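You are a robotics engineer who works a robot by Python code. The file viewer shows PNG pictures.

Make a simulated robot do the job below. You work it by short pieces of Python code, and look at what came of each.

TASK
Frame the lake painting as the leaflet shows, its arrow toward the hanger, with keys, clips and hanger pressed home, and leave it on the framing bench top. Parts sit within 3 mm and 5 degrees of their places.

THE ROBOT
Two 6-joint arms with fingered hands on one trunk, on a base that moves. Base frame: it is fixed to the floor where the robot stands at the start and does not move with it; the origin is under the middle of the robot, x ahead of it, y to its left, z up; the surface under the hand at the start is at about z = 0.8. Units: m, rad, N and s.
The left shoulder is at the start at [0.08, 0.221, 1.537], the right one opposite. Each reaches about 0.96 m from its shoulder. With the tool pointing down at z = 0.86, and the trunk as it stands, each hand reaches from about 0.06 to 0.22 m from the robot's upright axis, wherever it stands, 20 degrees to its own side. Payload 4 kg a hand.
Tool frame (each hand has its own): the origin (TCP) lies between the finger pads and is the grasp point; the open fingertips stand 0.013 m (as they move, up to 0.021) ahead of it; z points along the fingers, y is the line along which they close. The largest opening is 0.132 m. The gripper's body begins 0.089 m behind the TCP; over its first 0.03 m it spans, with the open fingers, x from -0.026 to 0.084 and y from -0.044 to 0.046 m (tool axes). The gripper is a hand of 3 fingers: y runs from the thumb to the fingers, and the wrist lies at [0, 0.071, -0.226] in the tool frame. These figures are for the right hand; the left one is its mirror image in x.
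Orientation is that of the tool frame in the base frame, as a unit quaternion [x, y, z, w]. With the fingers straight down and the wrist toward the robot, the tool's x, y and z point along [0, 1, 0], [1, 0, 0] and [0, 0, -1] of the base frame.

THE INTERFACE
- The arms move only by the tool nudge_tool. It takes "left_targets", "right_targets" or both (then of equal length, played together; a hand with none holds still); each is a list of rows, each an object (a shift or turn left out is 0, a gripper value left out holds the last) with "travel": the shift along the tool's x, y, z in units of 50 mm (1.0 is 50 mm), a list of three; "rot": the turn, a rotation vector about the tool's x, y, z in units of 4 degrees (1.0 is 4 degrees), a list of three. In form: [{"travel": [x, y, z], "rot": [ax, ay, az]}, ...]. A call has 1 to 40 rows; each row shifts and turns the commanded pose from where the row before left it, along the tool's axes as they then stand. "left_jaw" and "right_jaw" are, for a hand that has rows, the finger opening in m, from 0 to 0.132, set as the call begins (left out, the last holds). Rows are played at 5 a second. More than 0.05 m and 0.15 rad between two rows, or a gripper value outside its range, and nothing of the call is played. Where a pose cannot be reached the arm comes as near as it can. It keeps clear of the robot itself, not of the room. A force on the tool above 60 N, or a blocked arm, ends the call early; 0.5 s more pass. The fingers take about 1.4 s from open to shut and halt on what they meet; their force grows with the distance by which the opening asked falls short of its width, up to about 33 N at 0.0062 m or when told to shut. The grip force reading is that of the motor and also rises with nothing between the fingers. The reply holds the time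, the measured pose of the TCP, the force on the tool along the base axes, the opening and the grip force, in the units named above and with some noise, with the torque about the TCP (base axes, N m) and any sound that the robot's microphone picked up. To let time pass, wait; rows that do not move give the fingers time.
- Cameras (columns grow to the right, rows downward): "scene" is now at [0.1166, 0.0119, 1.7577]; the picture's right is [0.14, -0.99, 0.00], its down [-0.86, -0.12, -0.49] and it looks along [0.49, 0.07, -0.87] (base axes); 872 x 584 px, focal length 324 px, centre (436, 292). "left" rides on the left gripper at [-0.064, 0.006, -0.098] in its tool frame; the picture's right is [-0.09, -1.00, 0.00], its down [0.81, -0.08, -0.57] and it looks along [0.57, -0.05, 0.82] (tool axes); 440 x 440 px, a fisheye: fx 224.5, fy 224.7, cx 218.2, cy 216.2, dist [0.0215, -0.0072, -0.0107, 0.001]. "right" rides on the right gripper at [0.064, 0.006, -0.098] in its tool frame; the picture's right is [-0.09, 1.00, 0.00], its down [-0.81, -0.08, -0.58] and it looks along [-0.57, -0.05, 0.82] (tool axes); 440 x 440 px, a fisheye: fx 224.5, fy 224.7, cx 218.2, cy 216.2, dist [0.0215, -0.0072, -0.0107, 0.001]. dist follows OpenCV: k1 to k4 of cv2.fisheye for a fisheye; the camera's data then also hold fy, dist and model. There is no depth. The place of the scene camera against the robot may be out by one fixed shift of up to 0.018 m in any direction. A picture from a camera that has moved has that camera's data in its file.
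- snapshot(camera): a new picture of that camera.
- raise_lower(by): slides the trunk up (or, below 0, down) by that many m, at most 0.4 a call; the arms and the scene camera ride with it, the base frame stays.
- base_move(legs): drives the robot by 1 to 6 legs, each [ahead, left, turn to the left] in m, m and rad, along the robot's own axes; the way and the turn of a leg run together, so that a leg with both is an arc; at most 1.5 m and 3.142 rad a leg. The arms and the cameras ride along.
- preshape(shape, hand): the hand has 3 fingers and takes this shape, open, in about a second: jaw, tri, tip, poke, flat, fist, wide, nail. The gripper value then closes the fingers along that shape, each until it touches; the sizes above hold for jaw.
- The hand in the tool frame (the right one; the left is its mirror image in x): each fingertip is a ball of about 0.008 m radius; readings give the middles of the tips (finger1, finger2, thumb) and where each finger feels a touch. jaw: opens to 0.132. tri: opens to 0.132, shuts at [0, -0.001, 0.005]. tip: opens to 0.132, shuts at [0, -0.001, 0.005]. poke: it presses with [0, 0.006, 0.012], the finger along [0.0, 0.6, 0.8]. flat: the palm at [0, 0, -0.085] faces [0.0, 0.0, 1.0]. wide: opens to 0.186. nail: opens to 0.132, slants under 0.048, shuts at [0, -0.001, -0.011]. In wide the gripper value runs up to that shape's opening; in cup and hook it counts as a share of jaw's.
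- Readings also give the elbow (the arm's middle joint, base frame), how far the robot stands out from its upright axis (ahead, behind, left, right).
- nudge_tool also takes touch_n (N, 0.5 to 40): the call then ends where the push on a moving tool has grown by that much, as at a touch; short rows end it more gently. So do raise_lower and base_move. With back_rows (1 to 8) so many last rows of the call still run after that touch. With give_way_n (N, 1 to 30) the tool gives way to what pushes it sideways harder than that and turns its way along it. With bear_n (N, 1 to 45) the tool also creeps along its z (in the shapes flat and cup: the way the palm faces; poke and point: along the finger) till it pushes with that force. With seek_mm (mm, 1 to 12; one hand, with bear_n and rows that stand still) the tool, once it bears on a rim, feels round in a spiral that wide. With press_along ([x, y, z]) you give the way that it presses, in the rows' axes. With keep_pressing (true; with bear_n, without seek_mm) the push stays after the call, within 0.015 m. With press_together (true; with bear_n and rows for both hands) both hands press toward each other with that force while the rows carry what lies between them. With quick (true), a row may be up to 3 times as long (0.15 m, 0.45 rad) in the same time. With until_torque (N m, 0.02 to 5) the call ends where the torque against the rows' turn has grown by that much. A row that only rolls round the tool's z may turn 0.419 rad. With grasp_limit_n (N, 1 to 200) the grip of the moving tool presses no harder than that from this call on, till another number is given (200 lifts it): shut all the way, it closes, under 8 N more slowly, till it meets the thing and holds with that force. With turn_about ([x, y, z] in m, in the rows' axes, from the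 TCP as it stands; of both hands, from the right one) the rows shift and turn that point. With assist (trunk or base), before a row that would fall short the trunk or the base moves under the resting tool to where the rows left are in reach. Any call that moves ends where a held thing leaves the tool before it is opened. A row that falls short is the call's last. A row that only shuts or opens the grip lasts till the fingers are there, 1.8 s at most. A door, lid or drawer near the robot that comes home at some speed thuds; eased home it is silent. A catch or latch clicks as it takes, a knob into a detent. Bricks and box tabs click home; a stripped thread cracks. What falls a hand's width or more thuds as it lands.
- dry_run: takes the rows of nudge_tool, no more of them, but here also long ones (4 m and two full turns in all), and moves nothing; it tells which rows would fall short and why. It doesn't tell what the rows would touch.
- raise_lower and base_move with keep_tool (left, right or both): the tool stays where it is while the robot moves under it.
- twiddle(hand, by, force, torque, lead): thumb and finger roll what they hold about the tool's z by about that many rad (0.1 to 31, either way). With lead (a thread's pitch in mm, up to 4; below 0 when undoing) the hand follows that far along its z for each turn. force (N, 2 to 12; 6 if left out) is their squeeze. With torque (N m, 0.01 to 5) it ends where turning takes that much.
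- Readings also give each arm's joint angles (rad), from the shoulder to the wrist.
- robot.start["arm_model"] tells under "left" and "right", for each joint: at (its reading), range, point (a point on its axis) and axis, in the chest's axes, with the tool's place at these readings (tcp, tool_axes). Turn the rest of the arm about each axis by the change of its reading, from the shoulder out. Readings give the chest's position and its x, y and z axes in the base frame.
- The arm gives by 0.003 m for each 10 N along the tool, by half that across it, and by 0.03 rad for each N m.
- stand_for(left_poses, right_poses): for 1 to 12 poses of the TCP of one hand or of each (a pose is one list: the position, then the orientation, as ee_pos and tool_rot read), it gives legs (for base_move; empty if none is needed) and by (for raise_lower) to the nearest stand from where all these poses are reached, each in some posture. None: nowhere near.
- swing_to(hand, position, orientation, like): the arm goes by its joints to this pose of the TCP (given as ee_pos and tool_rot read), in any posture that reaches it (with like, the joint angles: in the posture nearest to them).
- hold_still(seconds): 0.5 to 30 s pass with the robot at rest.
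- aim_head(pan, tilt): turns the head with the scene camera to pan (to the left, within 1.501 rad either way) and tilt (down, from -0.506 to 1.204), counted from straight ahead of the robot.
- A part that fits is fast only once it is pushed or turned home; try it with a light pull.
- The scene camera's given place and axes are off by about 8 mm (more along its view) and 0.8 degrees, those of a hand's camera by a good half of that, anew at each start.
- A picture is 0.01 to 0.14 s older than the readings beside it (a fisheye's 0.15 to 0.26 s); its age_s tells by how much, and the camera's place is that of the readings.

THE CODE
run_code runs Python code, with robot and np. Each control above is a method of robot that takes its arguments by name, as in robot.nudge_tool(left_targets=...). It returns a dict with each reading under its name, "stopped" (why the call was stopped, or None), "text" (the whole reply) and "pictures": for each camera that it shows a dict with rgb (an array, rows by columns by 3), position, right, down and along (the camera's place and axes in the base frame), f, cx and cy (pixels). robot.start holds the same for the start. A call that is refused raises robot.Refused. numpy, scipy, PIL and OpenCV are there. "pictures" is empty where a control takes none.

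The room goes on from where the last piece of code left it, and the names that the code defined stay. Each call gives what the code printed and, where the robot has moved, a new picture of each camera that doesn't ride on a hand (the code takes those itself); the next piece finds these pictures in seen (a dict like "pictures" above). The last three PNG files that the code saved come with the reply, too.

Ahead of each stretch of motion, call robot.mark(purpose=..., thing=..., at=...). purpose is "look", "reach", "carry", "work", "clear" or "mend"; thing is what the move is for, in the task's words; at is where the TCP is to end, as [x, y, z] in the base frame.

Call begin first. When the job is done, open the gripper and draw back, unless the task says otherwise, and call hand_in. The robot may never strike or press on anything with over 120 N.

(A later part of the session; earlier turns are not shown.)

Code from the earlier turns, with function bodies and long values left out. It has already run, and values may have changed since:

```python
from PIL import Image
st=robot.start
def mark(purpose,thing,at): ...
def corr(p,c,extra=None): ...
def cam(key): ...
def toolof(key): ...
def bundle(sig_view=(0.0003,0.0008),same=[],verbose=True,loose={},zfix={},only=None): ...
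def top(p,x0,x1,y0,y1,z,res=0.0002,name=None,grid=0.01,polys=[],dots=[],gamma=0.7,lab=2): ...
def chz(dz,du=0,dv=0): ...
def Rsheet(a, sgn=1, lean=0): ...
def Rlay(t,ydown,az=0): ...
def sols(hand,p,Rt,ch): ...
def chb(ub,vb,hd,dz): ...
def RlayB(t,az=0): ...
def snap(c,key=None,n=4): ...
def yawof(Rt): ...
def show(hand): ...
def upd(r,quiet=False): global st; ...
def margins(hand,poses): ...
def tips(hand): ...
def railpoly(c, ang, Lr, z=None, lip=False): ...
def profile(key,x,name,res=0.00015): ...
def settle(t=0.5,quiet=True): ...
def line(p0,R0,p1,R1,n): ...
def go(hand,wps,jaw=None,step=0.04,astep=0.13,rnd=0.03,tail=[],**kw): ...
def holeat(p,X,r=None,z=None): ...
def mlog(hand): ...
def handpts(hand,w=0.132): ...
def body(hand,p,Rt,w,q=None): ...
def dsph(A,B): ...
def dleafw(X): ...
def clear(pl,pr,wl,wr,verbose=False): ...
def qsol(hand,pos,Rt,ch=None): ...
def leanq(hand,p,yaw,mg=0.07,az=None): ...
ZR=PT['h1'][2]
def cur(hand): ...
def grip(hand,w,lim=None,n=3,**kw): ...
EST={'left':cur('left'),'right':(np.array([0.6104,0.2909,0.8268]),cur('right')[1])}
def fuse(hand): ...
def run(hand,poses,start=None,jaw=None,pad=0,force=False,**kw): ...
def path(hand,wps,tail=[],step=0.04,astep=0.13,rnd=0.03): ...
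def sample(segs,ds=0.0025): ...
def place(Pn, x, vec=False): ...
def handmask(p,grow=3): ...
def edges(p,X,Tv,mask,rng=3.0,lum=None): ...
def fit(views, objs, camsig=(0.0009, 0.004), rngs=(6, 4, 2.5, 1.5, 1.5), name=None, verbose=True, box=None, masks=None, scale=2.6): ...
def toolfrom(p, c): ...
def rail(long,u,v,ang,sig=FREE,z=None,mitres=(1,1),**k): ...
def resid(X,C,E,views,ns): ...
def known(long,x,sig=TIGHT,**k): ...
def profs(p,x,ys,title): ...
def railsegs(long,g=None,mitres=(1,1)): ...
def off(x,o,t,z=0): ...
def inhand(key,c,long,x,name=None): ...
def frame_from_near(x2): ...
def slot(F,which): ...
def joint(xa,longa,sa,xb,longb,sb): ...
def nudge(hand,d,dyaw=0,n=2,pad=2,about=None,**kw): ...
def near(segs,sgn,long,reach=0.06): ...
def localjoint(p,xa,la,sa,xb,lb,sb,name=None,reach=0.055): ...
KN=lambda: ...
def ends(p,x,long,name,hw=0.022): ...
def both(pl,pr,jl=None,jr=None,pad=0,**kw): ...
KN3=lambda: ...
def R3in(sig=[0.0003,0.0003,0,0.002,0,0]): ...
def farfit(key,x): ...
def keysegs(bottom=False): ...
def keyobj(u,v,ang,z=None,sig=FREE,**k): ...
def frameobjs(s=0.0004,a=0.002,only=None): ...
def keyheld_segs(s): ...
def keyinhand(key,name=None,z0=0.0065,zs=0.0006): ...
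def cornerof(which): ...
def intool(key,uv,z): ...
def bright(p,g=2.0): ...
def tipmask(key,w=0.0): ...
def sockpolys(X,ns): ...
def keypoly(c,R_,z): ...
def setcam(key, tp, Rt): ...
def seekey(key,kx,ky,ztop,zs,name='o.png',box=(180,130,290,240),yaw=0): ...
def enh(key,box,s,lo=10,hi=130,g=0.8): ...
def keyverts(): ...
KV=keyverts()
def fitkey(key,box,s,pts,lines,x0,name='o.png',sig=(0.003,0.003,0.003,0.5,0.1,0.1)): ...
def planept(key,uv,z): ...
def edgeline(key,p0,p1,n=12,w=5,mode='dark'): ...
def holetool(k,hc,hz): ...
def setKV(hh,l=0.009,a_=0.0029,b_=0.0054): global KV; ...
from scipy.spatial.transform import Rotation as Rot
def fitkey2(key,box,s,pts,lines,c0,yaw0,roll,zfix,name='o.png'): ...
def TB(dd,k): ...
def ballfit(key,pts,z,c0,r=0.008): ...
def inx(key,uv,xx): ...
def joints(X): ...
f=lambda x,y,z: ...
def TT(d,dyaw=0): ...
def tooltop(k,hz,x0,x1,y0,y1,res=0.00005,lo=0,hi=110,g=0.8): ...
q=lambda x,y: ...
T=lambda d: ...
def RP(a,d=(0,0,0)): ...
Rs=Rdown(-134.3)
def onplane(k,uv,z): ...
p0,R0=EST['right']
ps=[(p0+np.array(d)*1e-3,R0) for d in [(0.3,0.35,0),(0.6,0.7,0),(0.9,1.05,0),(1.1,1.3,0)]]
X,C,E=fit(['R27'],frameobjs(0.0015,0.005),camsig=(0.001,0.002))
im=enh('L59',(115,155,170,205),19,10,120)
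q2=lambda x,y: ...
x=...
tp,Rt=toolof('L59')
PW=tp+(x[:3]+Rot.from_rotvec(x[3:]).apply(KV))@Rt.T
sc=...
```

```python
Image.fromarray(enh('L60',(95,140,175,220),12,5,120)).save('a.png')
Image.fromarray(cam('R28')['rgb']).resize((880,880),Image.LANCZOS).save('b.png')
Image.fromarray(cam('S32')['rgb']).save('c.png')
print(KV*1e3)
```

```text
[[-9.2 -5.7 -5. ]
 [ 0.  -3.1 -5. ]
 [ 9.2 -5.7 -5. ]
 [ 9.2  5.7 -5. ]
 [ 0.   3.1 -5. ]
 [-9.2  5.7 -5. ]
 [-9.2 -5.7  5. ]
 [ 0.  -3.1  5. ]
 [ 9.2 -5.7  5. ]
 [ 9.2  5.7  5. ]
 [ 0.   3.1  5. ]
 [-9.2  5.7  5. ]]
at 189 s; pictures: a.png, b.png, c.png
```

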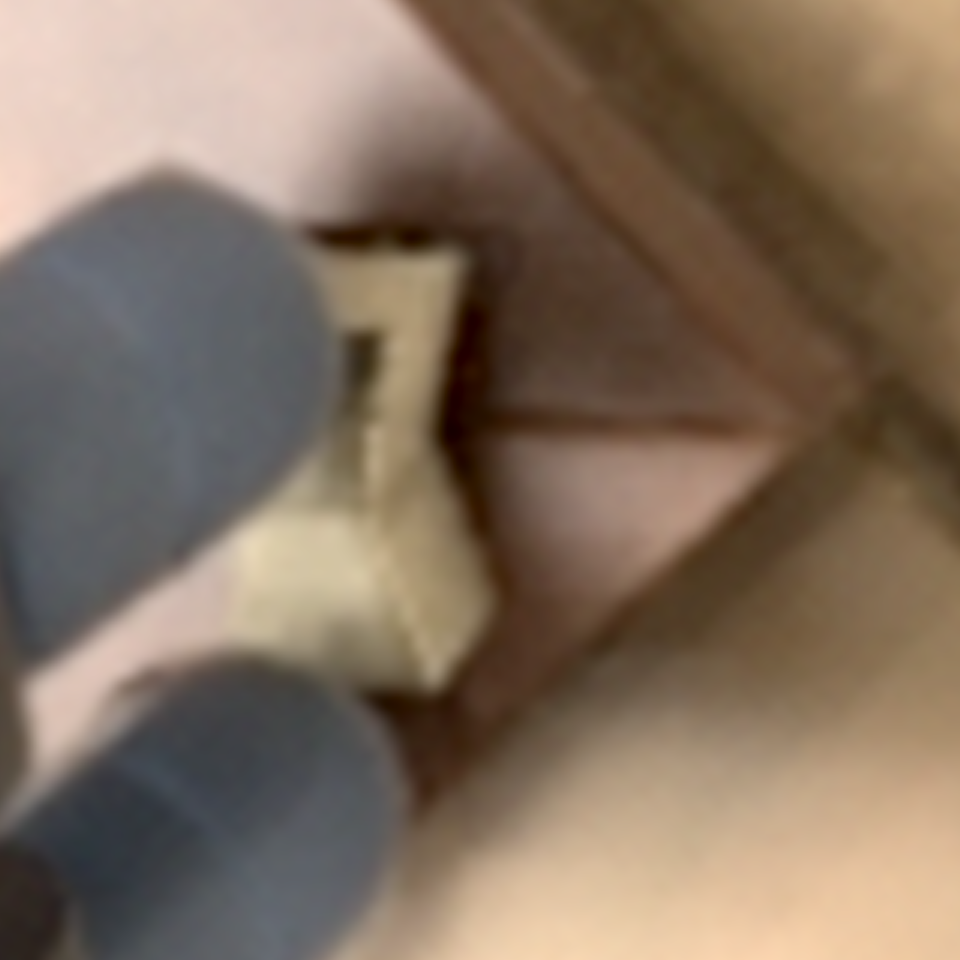

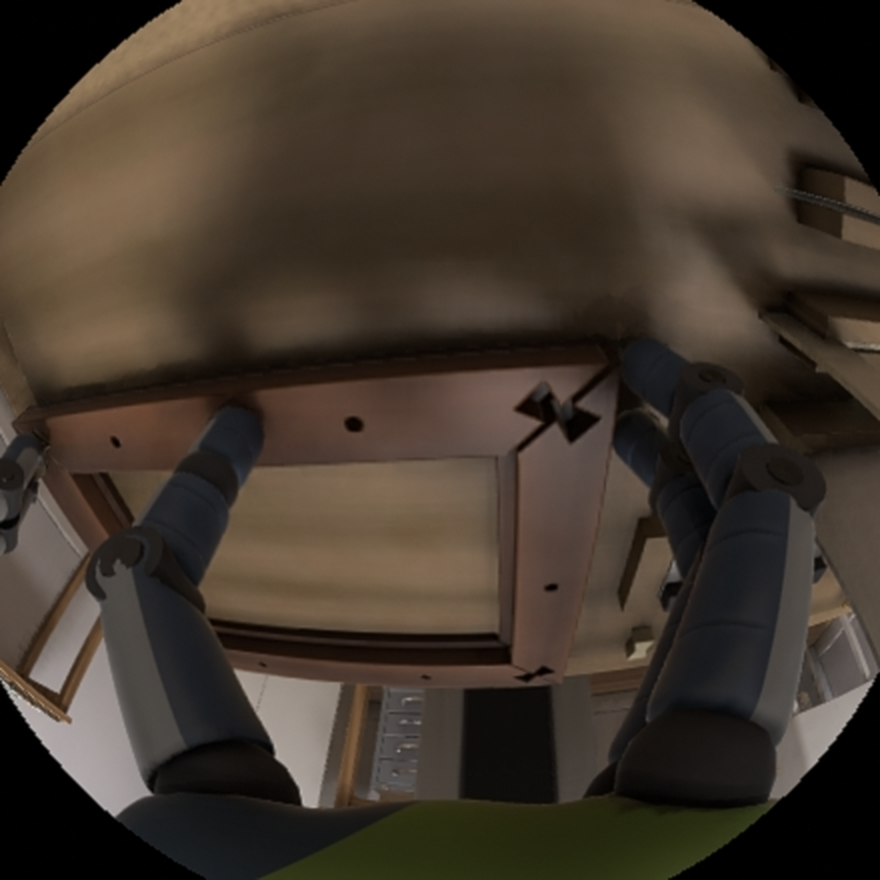

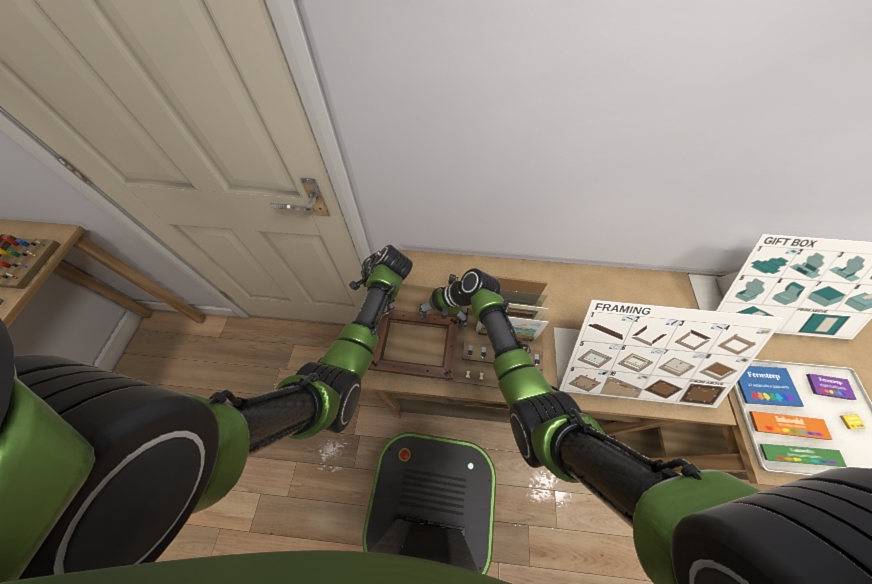

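```python
p,Rt=EST['left']
mark('work','bow-tie key',p-[0,0,0.003])
r=run('left',[(p,Rt)]*6,bear_n=3.5,press_along=[float(x) for x in Rt.T@[0,0,-1]],keep_pressing=True)
print(tips('left'))
snap('left','L61',5)
Image.fromarray(np.hstack([enh('L60',(100,145,170,210),10,5,120),enh('L61',(100,145,170,210),10,5,120)])).save('a.png')
```

```text
t 191.1 stopped None rows 6 margin 0.443
  | left_touch: [[-0.0105, 0.0576, 0.0107], [0.0074, 0.0576, 0.0107], -]
left pos [0.6889 0.4532 0.8456] yaw -134.26 z [-0.1488  0.1413 -0.9787] F [-0.7  0.6  4.1] T [-0.15  0.16  0.01] w 0.0986 g 0.0 q [-0.11  0.22  1.23 -0.7  -1.21 -2.13]
   fused [0.6889 0.4533 0.8457] err mm [ 1.8  0.6 -1. ] deg [-0.15  0.23 -0.05]
[[-0.012   0.058   0.0049]
 [ 0.0118  0.0577  0.0047]
 [-0.0005 -0.0588  0.0043]]
at 191 s; pictures: scene, a.png
```

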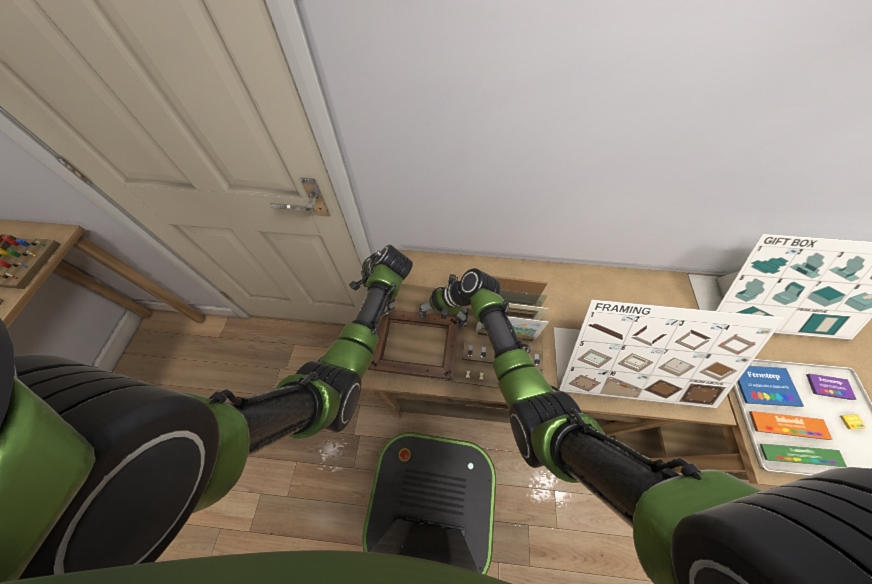

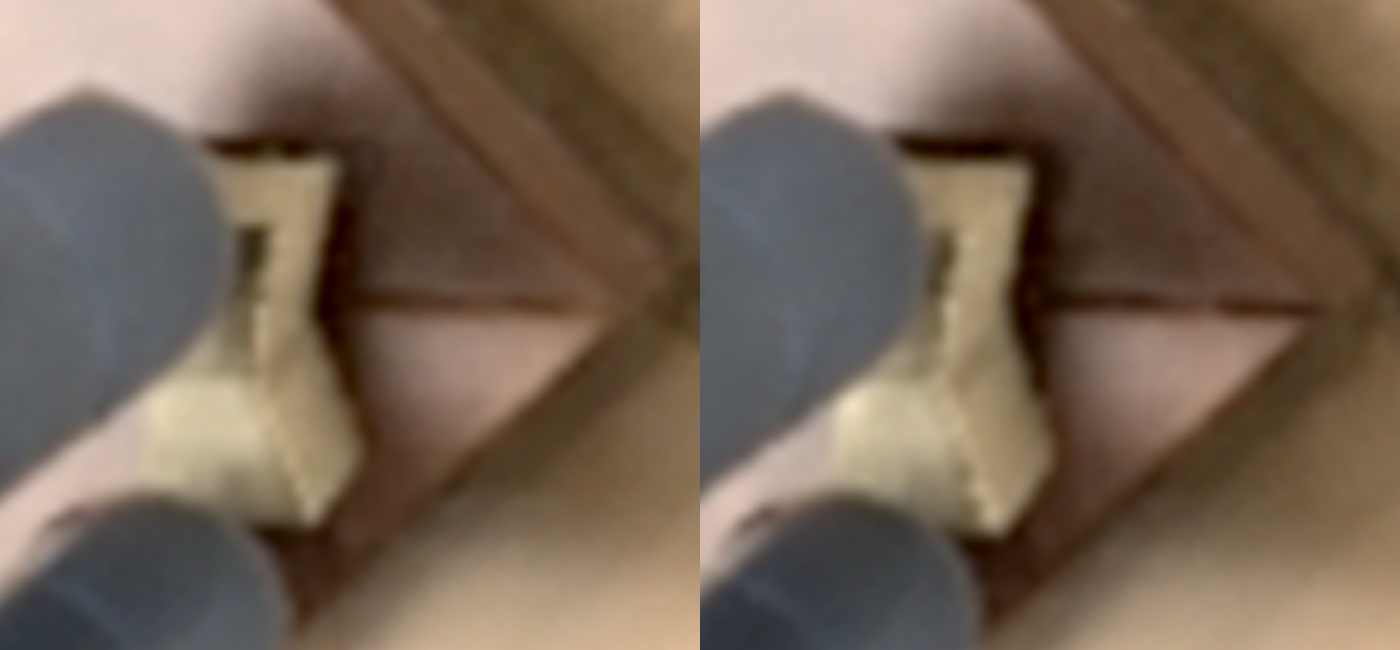

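```python
snap('left','L62',16)
box=(108,150,168,206)
im=enh('L62',box,18,5,115,0.75)
Image.fromarray(im).save('a.png')
im=enh('L62',box,18,0,50,0.9)
Image.fromarray(im).save('b.png')
```

```text
at 191 s; pictures: a.png, b.png
```

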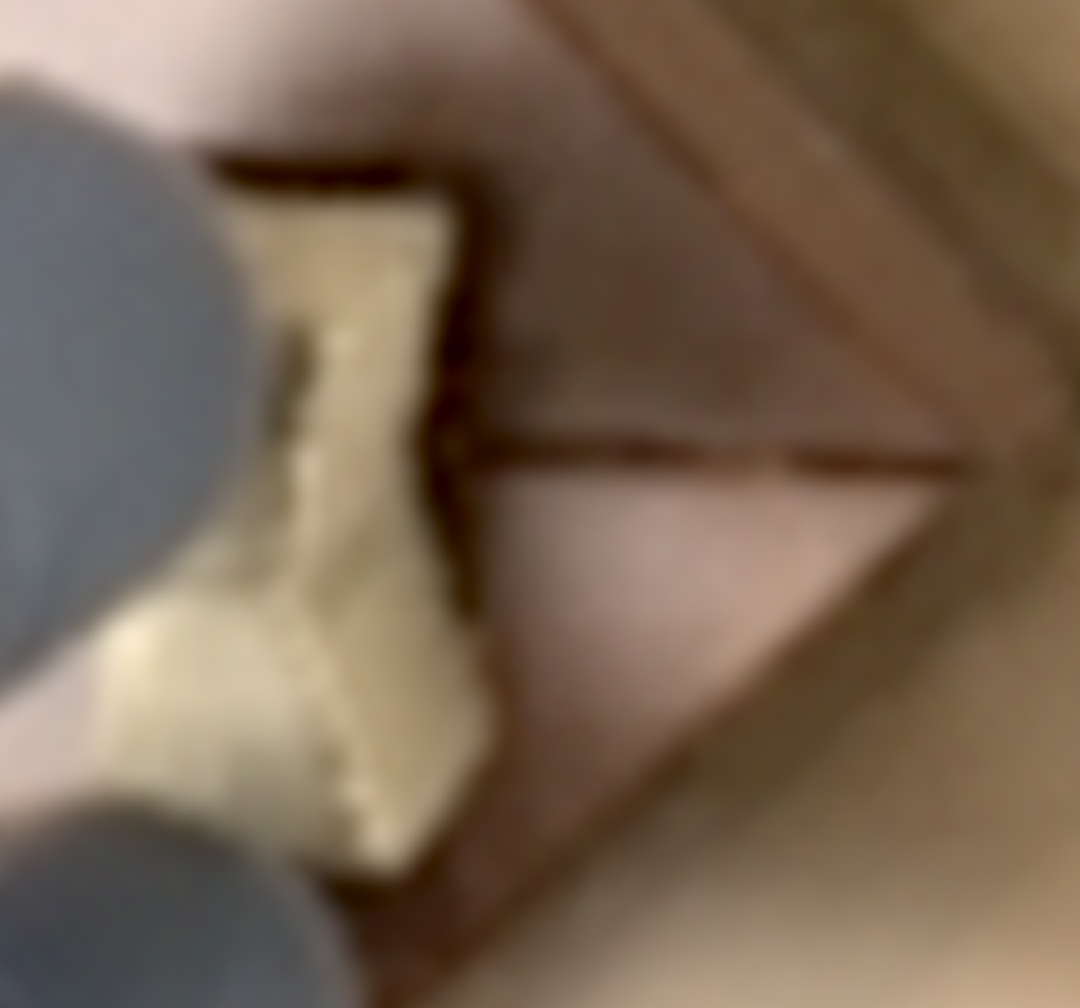

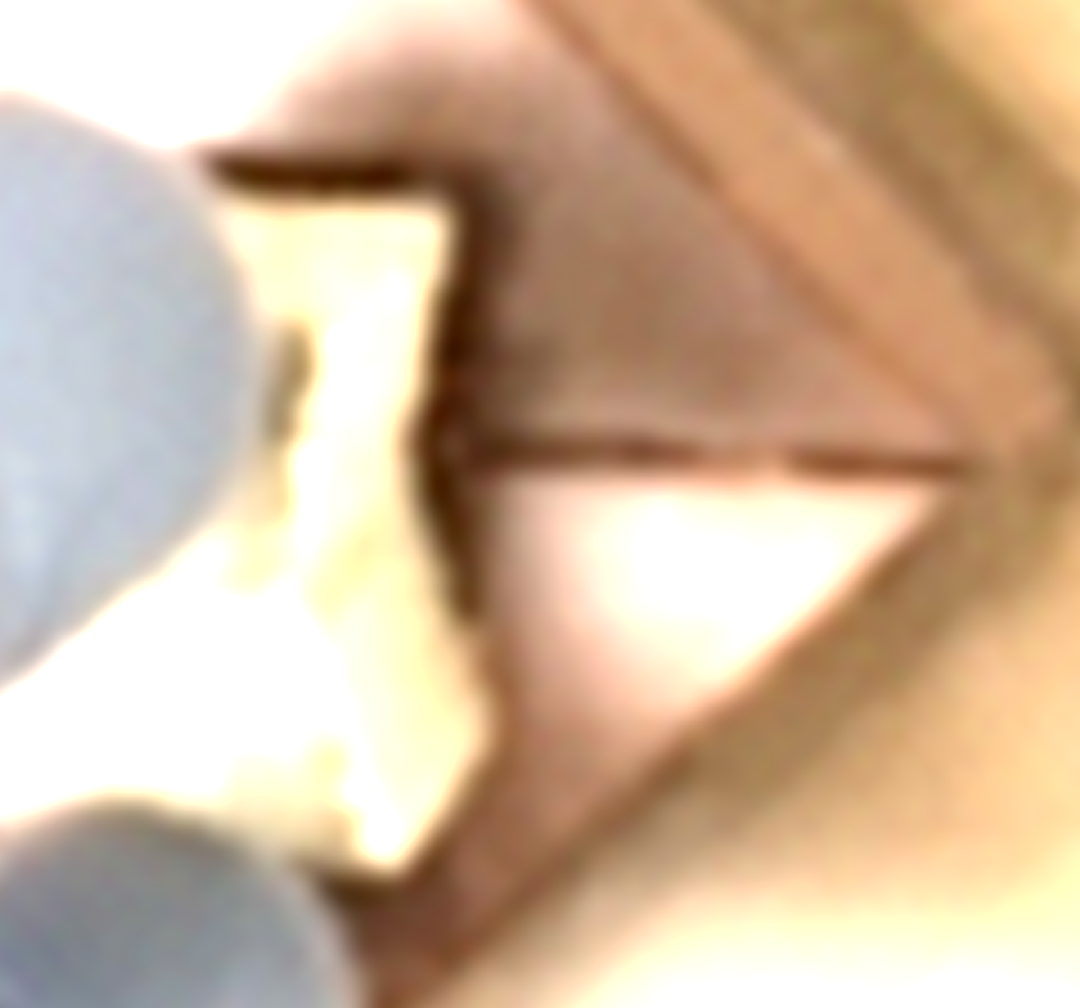

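```python
box=np.array([108,150,168,206]); s=18
tp,Rt=toolof('L62')
pts=[(6,np.array((458,205))),(0,np.array((322,325))),(2,np.array((392,884))),(1,np.array((293,585))),(7,np.array((410,450)))]
lines=[((2,8),[(440,815),(492,735)]),((2,3),[(300,858),(220,832)]),((6,11),[(260,198),(400,200)]),((3,4),[(88,760),(95,660)]),((7,8),[(445,575),(470,640)])]
x=fitkey('L62',box[:2].tolist()+box[2:].tolist() if False else box,s,pts,lines,[0,0.052,0.017,0,0,0],name='a.png',sig=(0.003,0.003,0.002,0.5,0.3,0.2))
# socket frame from the mitre line at rail top
def W_(uv,z=ZR): return onplane('L62',box[:2]+np.array(uv)/s,z)
for zz in (ZR-0.001,ZR,ZR+0.001):
    m0=W_((500,452),zz); m1=W_((950,468),zz); ey=(m0-m1)/np.linalg.norm(m0-m1); ex=np.array([-ey[1],ey[0],0])
    A=np.array([ex,ey,[0,0,1]])
    def S_(P): return ((P-m1)@A.T*1e3).round(1)
    print('z',zz,'ey',ey.round(3),'near edge',S_(W_((240,152),zz)),S_(W_((400,158),zz)),'corner',S_(W_((500,165),zz)),'flank',S_(W_((492,280),zz)),S_(W_((470,400),zz)),'far flank',S_(W_((472,520),zz)),S_(W_((485,620),zz)))
    K=tp+(x[:3]+Rot.from_rotvec(x[3:]).apply(KV))@Rt.T
    print(S_(K))
```

```text
centre mm [-1.2 55.6 17.6] rot deg [3.5 1.1 0.1] sd [0.4 0.4 0.8] [1.2 1.1 0.8] res [ 0.1 -0.4  0.9 -0.2 -0.  -2.3 -1.2  1.5 -0.2  1.5 -0.9 -0.   0.2 -2.1  0.7  0.1 -0.3  0.4 -0.8 -0.7 -0.4  1.2  0.3  0.1  0.1  0. ]
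z 0.8228290474625012 ey [-0.688 -0.726  0.   ] near edge [-9.9 24.2  0. ] [-9.7 18.6  0. ] corner [-9.5 15.1  0. ] flank [-5.7 15.4  0. ] [-1.7 16.3  0. ] far flank [ 2.3 16.4  0. ] [ 5.8 16.1  0. ]
[[-7.1 15.9 13.1]
 [ 1.9 18.7 11.2]
 [11.  16.2  9.7]
 [10.7 27.6  9. ]
 [ 1.7 24.9 10.9]
 [-7.4 27.3 12.4]
 [-8.9 15.3  3.3]
 [ 0.1 18.1  1.4]
 [ 9.2 15.6 -0.1]
 [ 8.9 27.  -0.8]
 [-0.1 24.3  1.1]
 [-9.2 26.7  2.6]]
z 0.8238290474625012 ey [-0.688 -0.726  0.   ] near edge [-9.8 24.1  0. ] [-9.6 18.4  0. ] corner [-9.5 15.   0. ] flank [-5.7 15.3  0. ] [-1.7 16.2  0. ] far flank [ 2.3 16.3  0. ] [ 5.7 16.   0. ]
[[-6.8 16.2 12.1]
 [ 2.2 18.9 10.2]
 [11.3 16.5  8.7]
 [11.  27.8  8. ]
 [ 2.  25.1  9.9]
 [-7.1 27.6 11.4]
 [-8.7 15.6  2.3]
 [ 0.3 18.3  0.4]
 [ 9.4 15.9 -1.1]
 [ 9.1 27.2 -1.8]
 [ 0.1 24.5  0.1]
 [-9.  27.   1.6]]
z 0.8248290474625012 ey [-0.688 -0.726  0.   ] near edge [-9.7 23.9  0. ] [-9.6 18.3  0. ] corner [-9.4 14.8  0. ] flank [-5.7 15.2  0. ] [-1.7 16.1  0. ] far flank [ 2.3 16.2  0. ] [ 5.7 15.9  0. ]
[[-6.6 16.4 11.1]
 [ 2.4 19.2  9.2]
 [11.5 16.7  7.7]
 [11.2 28.1  7. ]
 [ 2.2 25.3  8.9]
 [-6.9 27.8 10.4]
 [-8.4 15.8  1.3]
 [ 0.6 18.5 -0.6]
 [ 9.7 16.1 -2.1]
 [ 9.4 27.5 -2.8]
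 [ 0.4 24.7 -0.9]
 [-8.7 27.2  0.6]]
at 191 s; pictures: a.png
```

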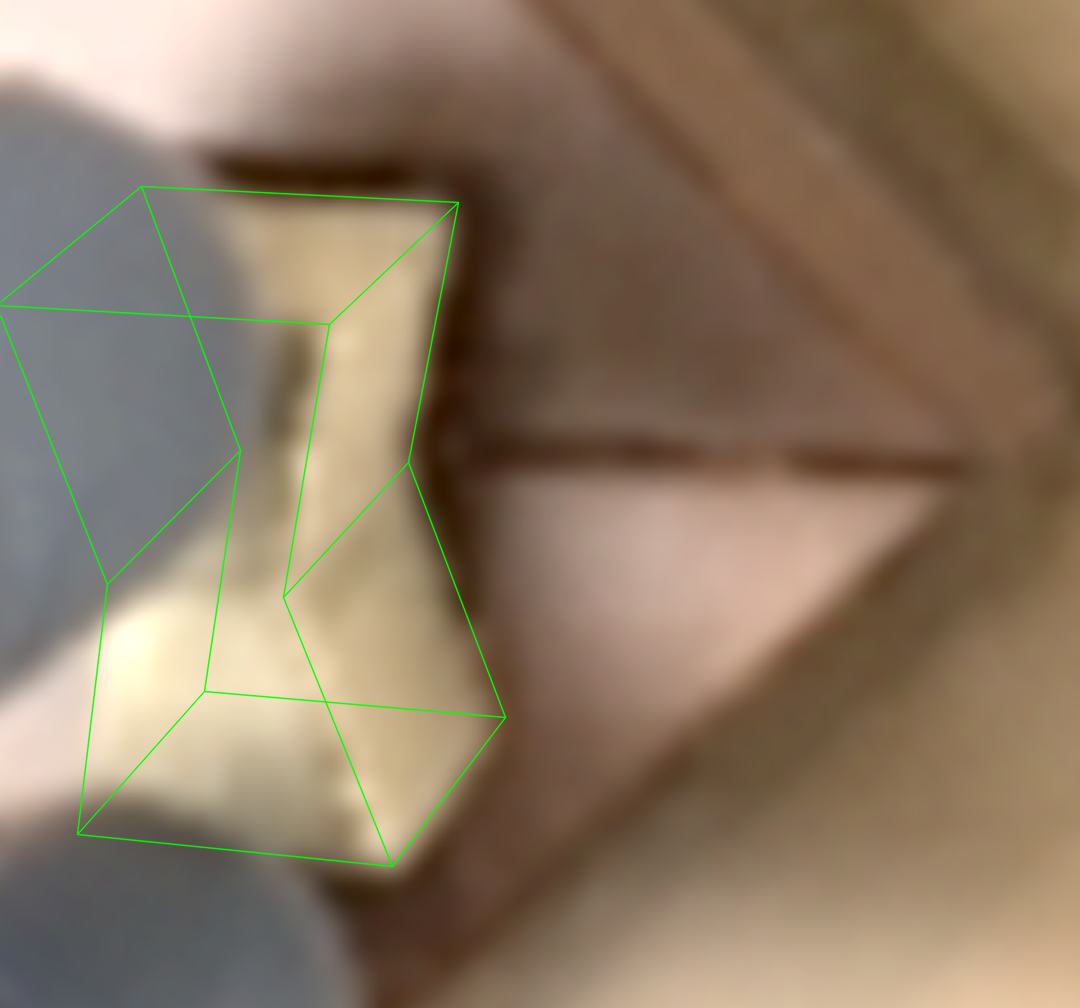

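```python
p,Rt=EST['left']
piv=np.array([-0.0012,0.0556,0.023]); P0=p+Rt@piv
print('pivot',P0)
# axis: tool y ; find sign that brings the tool z to vertical
for sg in (1,-1):
    R1=Rt@Rot.from_euler('y',sg*10.5,degrees=True).as_matrix()
    if R1[2,2]<-0.995: break
print(sg,R1.round(3))
poses=[]
n=6
for i in range(1,n+1):
    Ri=Rt@Rot.from_euler('y',sg*10.5*i/n,degrees=True).as_matrix()
    poses.append((P0-Ri@piv-Rt[:,1]*0.0004*i/n,Ri))
mark('work','bow-tie key',poses[-1][0])
Rm_=poses[n//2][1]
r=run('left',poses,pad=4,bear_n=3,press_along=[float(x) for x in Rm_.T@[0,0,-1]],keep_pressing=True)
snap('left','L63',8)
Image.fromarray(np.hstack([enh('L62',(100,145,170,210),10,5,120),enh('L63',(100,145,170,210),10,5,120)])).save('a.png')
```

```text
pivot [0.6459 0.4175 0.8236]
1 [[ 0.717 -0.697 -0.019]
 [-0.697 -0.717  0.014]
 [-0.023  0.003 -1.   ]]
t 193.2 stopped None rows 10 margin 0.456
  | left_touch: [[-0.0114, 0.0578, 0.0127], [0.0069, 0.0576, 0.0115], -]
left pos [0.6856 0.4568 0.8462] yaw -134.16 z [-0.0209  0.0166 -0.9996] F [ 0.4 -0.6  3.6] T [-0.1   0.13  0.02] w 0.0985 g 0.1 q [-0.05  0.12  1.38 -0.59 -1.09 -2.13]
   fused [0.6849 0.4571 0.8463] err mm [-1.3  0.6 -0.1] deg [0.15 0.15 0.03]
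at 193 s; pictures: scene, a.png
```

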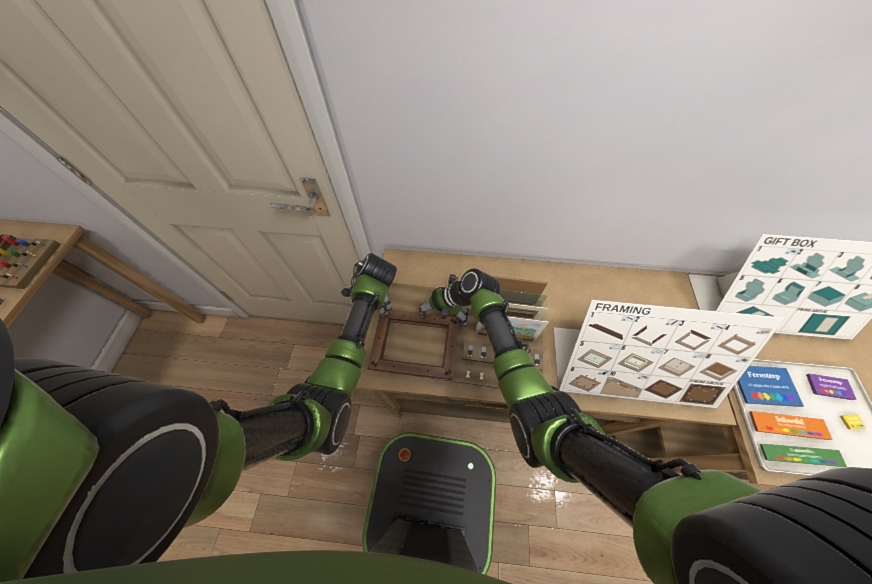

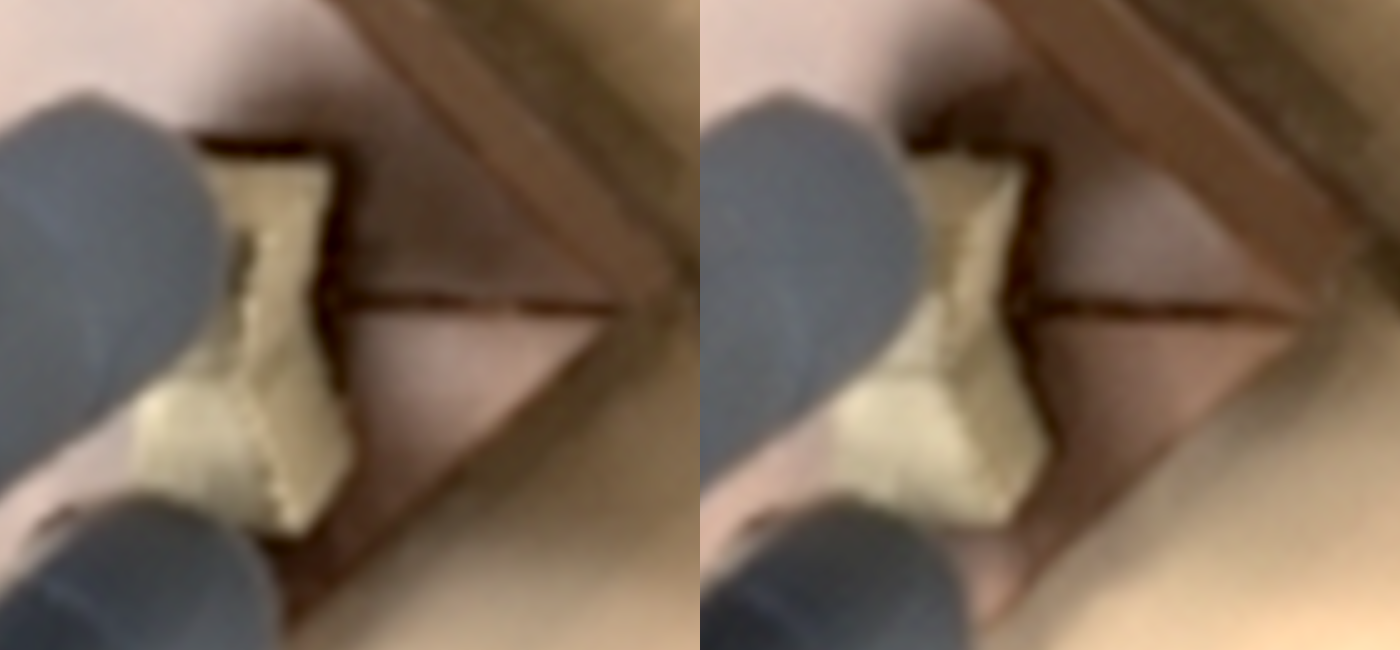

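```python
snap('left','L64',16)
box=(108,150,168,206)
Image.fromarray(enh('L64',box,18,5,115,0.75)).save('a.png')
Image.fromarray(enh('L64',box,18,0,50,0.9)).save('b.png')
snap('right','R29',12)
Image.fromarray(enh('R29',(0,190,70,260),14,5,130,0.75)).save('c.png')
```

```text
at 193 s; pictures: a.png, b.png, c.png
```

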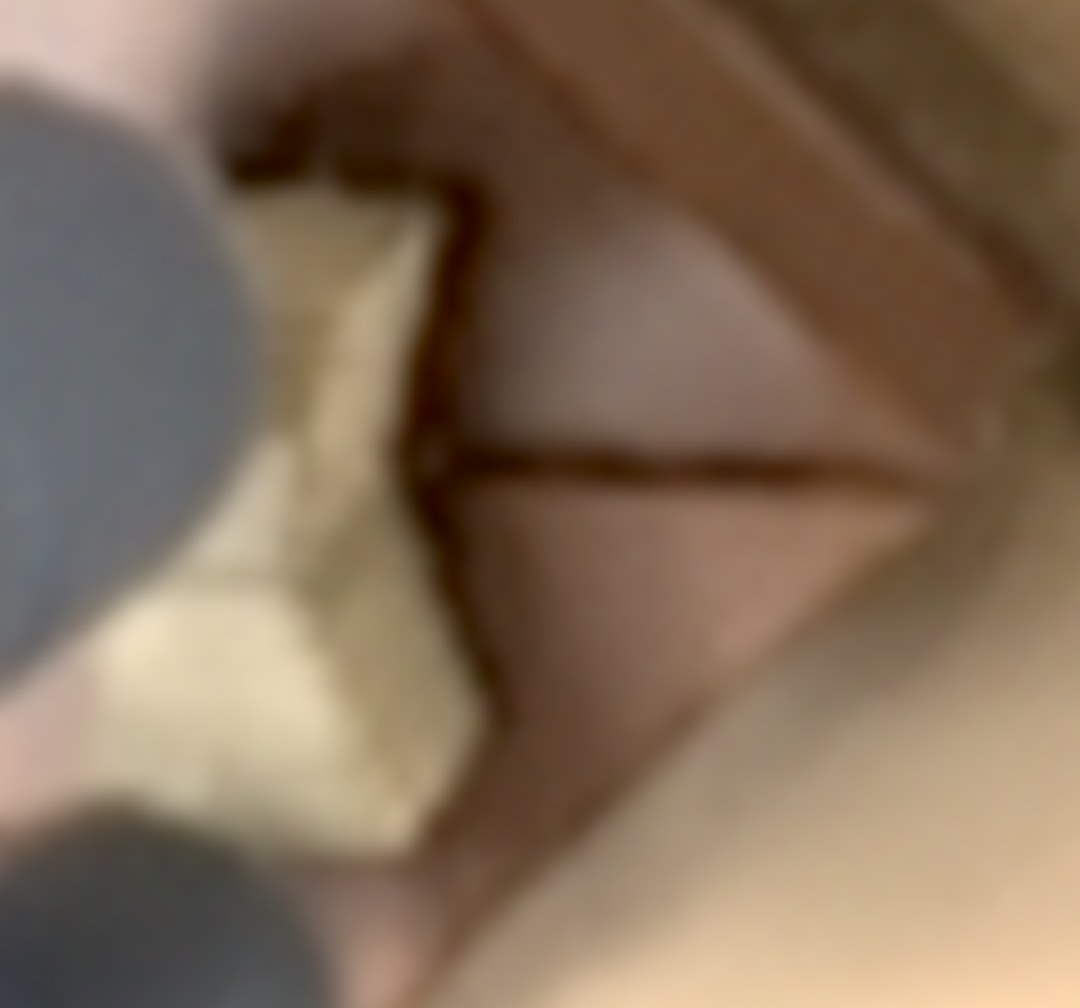

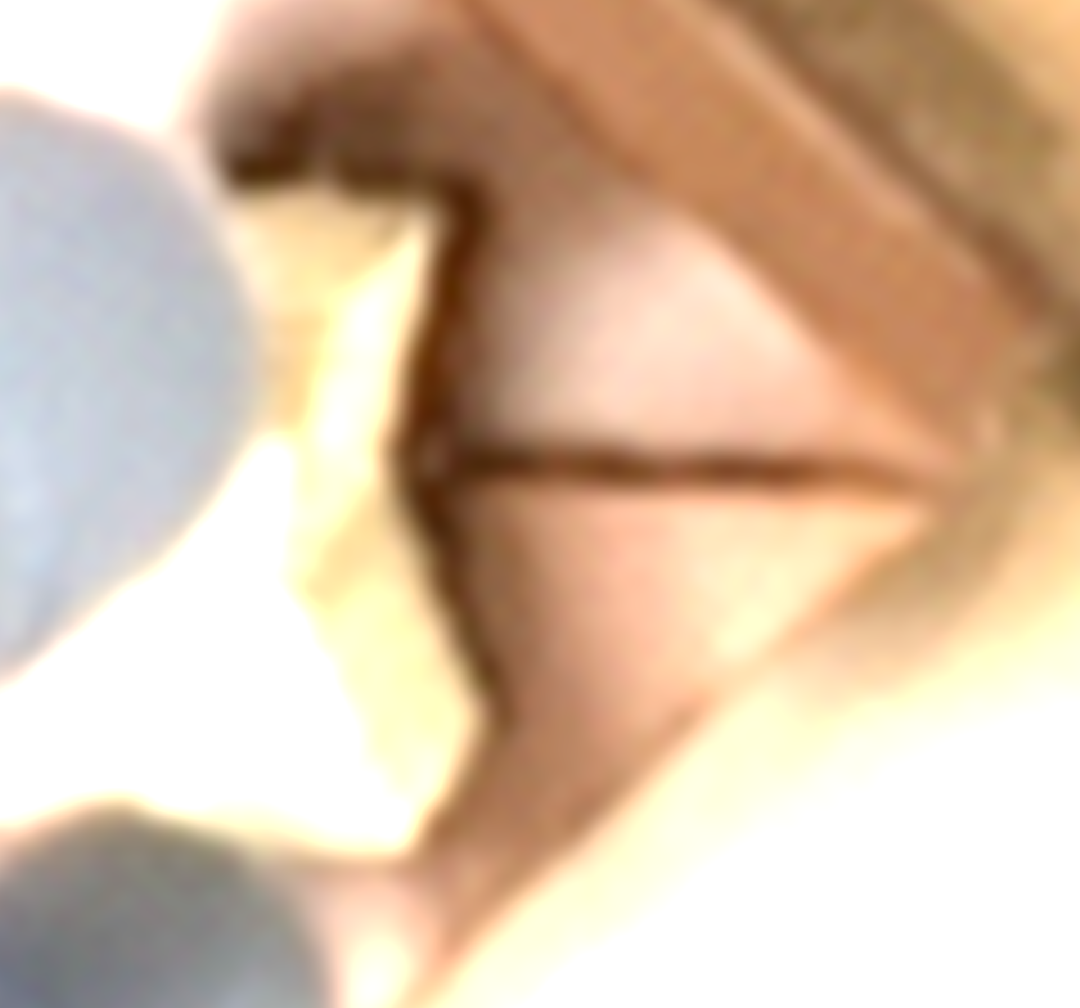

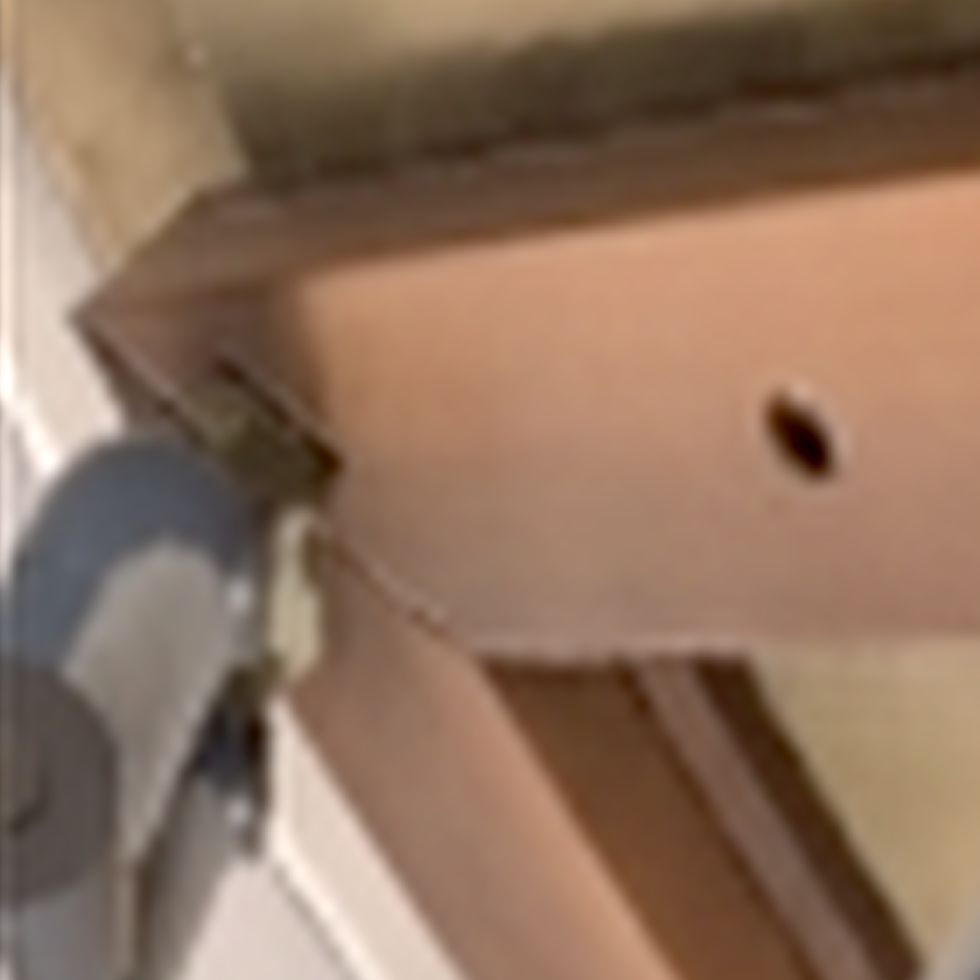

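```python
r=nudge('left',(0,0,-2.5),n=3,pad=3)
snap('left','L65',8)
Image.fromarray(np.hstack([enh('L64',(100,145,170,210),10,5,120),enh('L65',(100,145,170,210),10,5,120)])).save('a.png')
print(r['text'])
```

```text
t 195.0 stopped None rows 6 margin 0.57
  | left_touch: [[-0.0111, 0.0575, 0.0122], [0.0072, 0.058, 0.0107], -]
left pos [0.6862 0.457  0.8458] yaw -134.30 z [-0.0226  0.013  -0.9997] F [-0.5 -0.6  6.3] T [-0.22  0.29 -0.01] w 0.0997 g 0.1 q [-0.04  0.12  1.38 -0.59 -1.09 -2.14]
   fused [0.6859 0.4564 0.8458] err mm [ 1.  -0.7  2.1] deg [-0.22  0.09 -0.1 ]
time: 195.0
left_ee_pos: [0.6291, 0.5328, 0.8458]
left_tool_rot: [0.946, -0.323, -0.013, -0.001]
left_wrist_force: [-0.4, -0.6, 6.3]
left_mean force: [0.0, 0.33, 6.14]
left_torque: [-0.25, 0.26, -0.01]
left_width: 0.0997
left_finger_force: 0.1
left_shape: tip
left_fingertips: [[-0.012, 0.058, 0.0049], [0.0118, 0.0577, 0.0047], [-0.0005, -0.0588, 0.0043]]
left_touch: [[-0.0111, 0.0575, 0.0122], [0.0072, 0.058, 0.0107], -]
left_joint angles: [-0.045, 0.122, 0.0, 1.381, -0.586, -1.091, -2.138]
left_elbow: [0.2504, 0.448, 1.1337]
right_ee_pos: [0.6207, 0.3149, 0.8317]
right_tool_rot: [0.998, 0.057, 0.008, -0.033]
right_wrist_force: [0.3, -0.3, 0.4]
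right_mean force: [0.17, -0.75, 2.24]
right_torque: [0.07, 0.02, -0.02]
right_width: 0.0998
right_finger_force: 0.1
right_shape: jaw
right_fingertips: [[0.0117, 0.0585, 0.0041], [-0.0119, 0.0586, 0.0063], [0.0003, -0.059, 0.0038]]
right_touch: [-, -, [-0.0036, -0.0618, 0.0115]]
right_joint angles: [-0.387, 0.258, 0.0, 1.141, 0.761, -1.166, 1.723]
right_elbow: [0.3337, 0.0658, 1.1468]
left joints allow a turn about the tool's z of: [0.524, -5.411]
trunk travel left (down, up): [-0.754, 0.086]
robot x, y, heading: [0.1135, 0.2177, 0.114]
stands out: [0.611, 0.29, 0.318, 0.314]
chest position: [0.1159, 0.2181, 1.5014]
chest axes: [[0.9936, 0.1129, -0.0018], [-0.1129, 0.9936, -0.0003], [0.0018, 0.0005, 1.0]]
head pan, tilt: [0.138, 1.052]
at 195 s; pictures: scene, a.png
```

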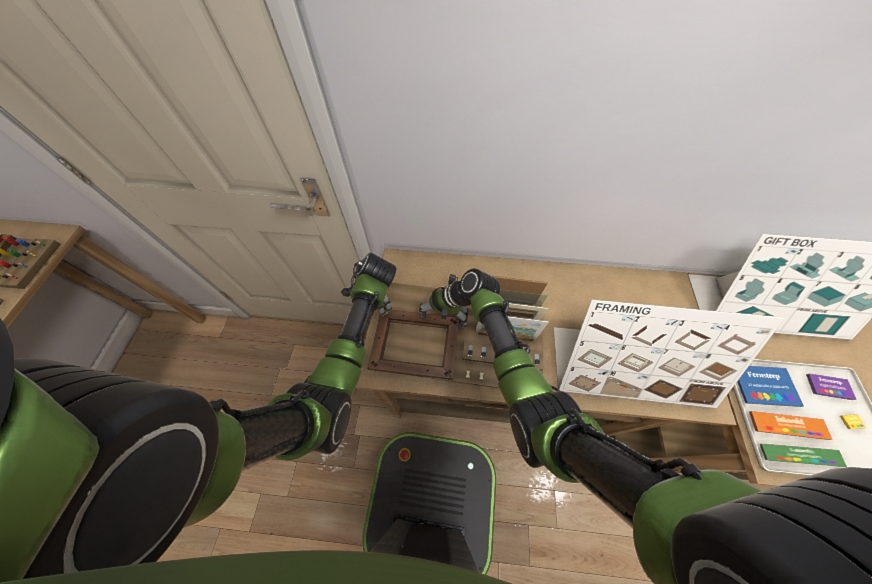

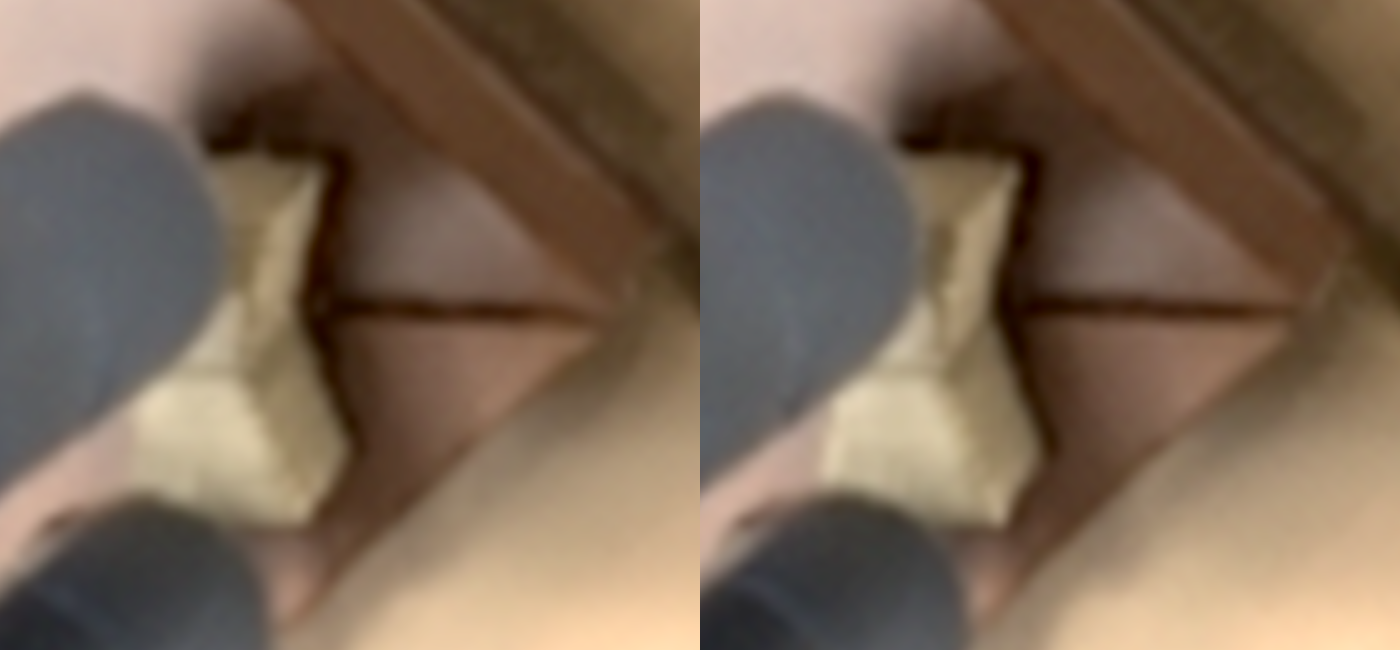

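```python
r=nudge('left',(0,0,-5),n=4,pad=3)
snap('left','L66',8)
Image.fromarray(np.hstack([enh('L65',(100,145,170,210),10,5,120),enh('L66',(100,145,170,210),10,5,120)])).save('a.png')
print(st['left_mean force'],st['right_mean force'])
```

```text
t 196.5 stopped None rows 7 margin 0.552
  | left_touch: [[-0.011, 0.059, 0.0113], [0.0067, 0.0583, 0.0094], -]
left pos [0.6862 0.457  0.8436] yaw -134.51 z [-0.0314  0.0039 -0.9995] F [ 0.2  1.1 14.3] T [-0.49  0.64 -0.1 ] w 0.0984 g 0.1 q [-0.04  0.13  1.36 -0.57 -1.09 -2.15]
   fused [0.6861 0.457  0.8439] err mm [ 1.2 -0.2  5.1] deg [-0.49  0.52 -0.21]
[-0.39, 1.68, 14.41] [-0.05, -0.41, 1.76]
at 197 s; pictures: scene, a.png
```

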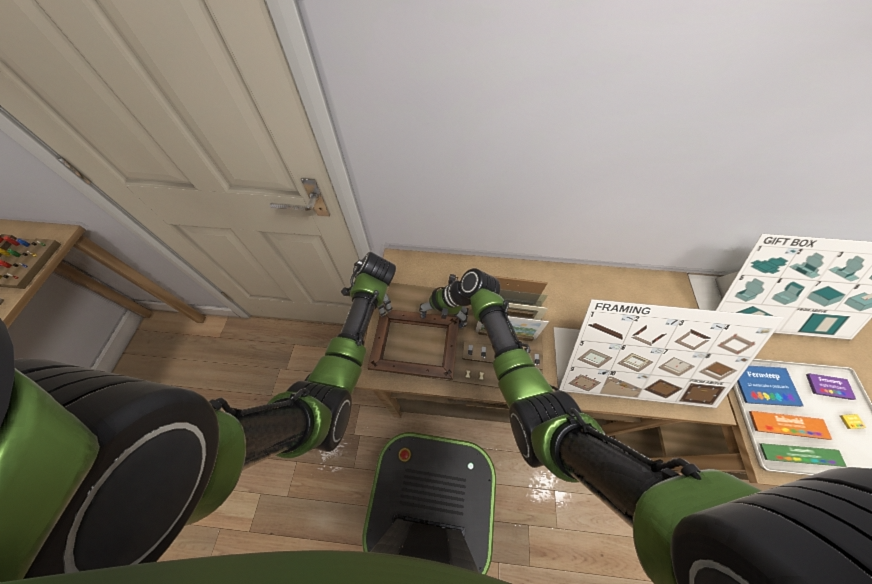

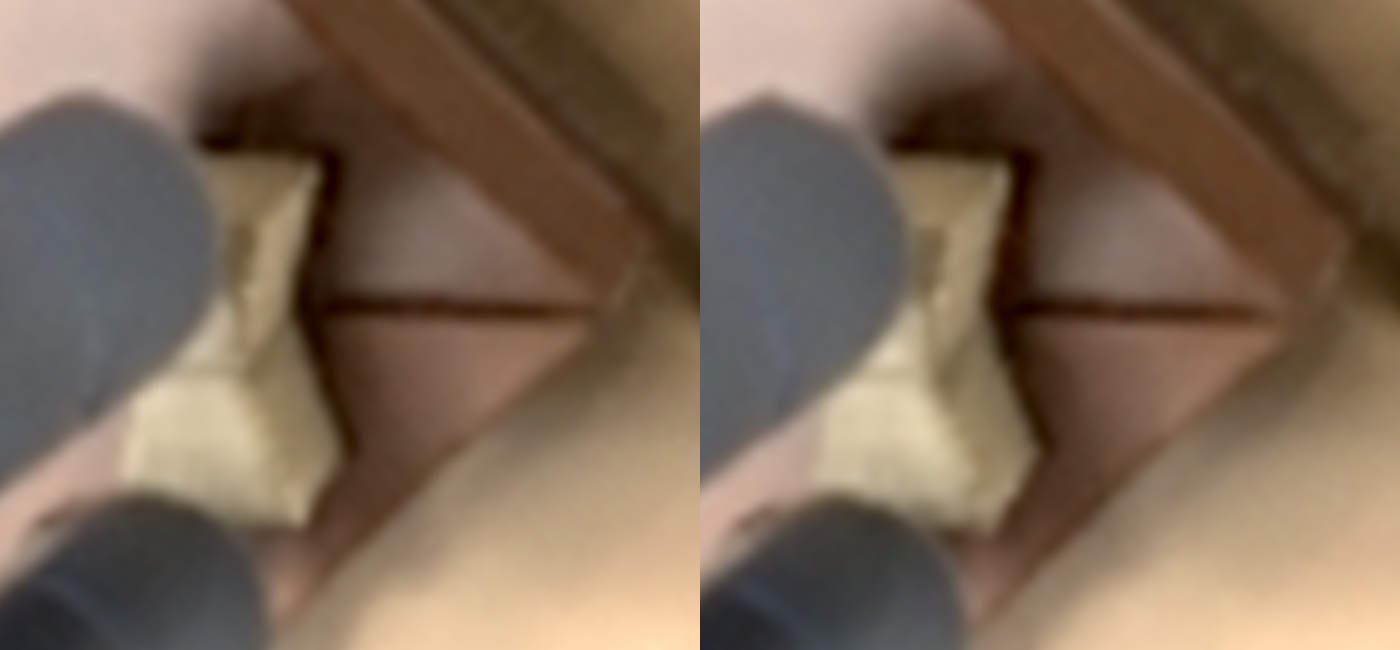

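```python
mark('mend','far rail',EST['right'][0]+[0.0008,0.0012,0])
r=nudge('left',(0,0,6.5),n=3,pad=1)
print(st['left_wrist_force'])
snap('left','L67',6)
r=nudge('right',(0.9,1.3,-0.3),n=2,pad=3)
snap('left','L68',8)
Image.fromarray(np.hstack([enh('L67',(100,145,170,210),10,5,120),enh('L68',(100,145,170,210),10,5,120)])).save('a.png')
print(st['left_mean force'],st['right_mean force']); show('left')
```

```text
t 197.9 stopped None rows 4 margin 0.569
left pos [0.6844 0.4563 0.8445] yaw -134.30 z [-0.0174  0.0193 -0.9997] F [-0.8 -0.3  0.5] T [0.01 0.02 0.01] w 0.099 g 0.0 q [-0.05  0.11  1.39 -0.6  -1.09 -2.13]
   fused [0.6842 0.4567 0.8448] err mm [-1.9 -0.3 -5.6] deg [ 0.83 -0.87  0.25]
[-0.8, -0.4, 0.5]
t 199.0 stopped None rows 5 margin 0.35
  | right_touch: [-, -, [-0.0027, -0.0633, 0.0127]]
right pos [0.6532 0.2418 0.8325] yaw -90.03 z [ 0.0197  0.0629 -0.9978] F [-0.4 -0.2  3. ] T [ 0.11  0.02 -0.01] w 0.1012 g 0.1 q [-0.39  0.26  1.14  0.76 -1.16  1.72]
   fused [0.6535 0.2419 0.8318] err mm [-0.5 -0.2  0.2] deg [-0.23  0.01  0.02]
[0.18, -0.19, -0.08] [-0.16, -0.65, 2.14]
left pos [0.6848 0.4562 0.8447] yaw -134.30 z [-0.0164  0.0167 -0.9997] F [-1.2  0.1  0.1] T [ 0.01  0.01 -0.01] w 0.0994 g 0.1 q [-0.05  0.12  1.39 -0.6  -1.09 -2.13]
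at 199 s; pictures: scene, a.png
```

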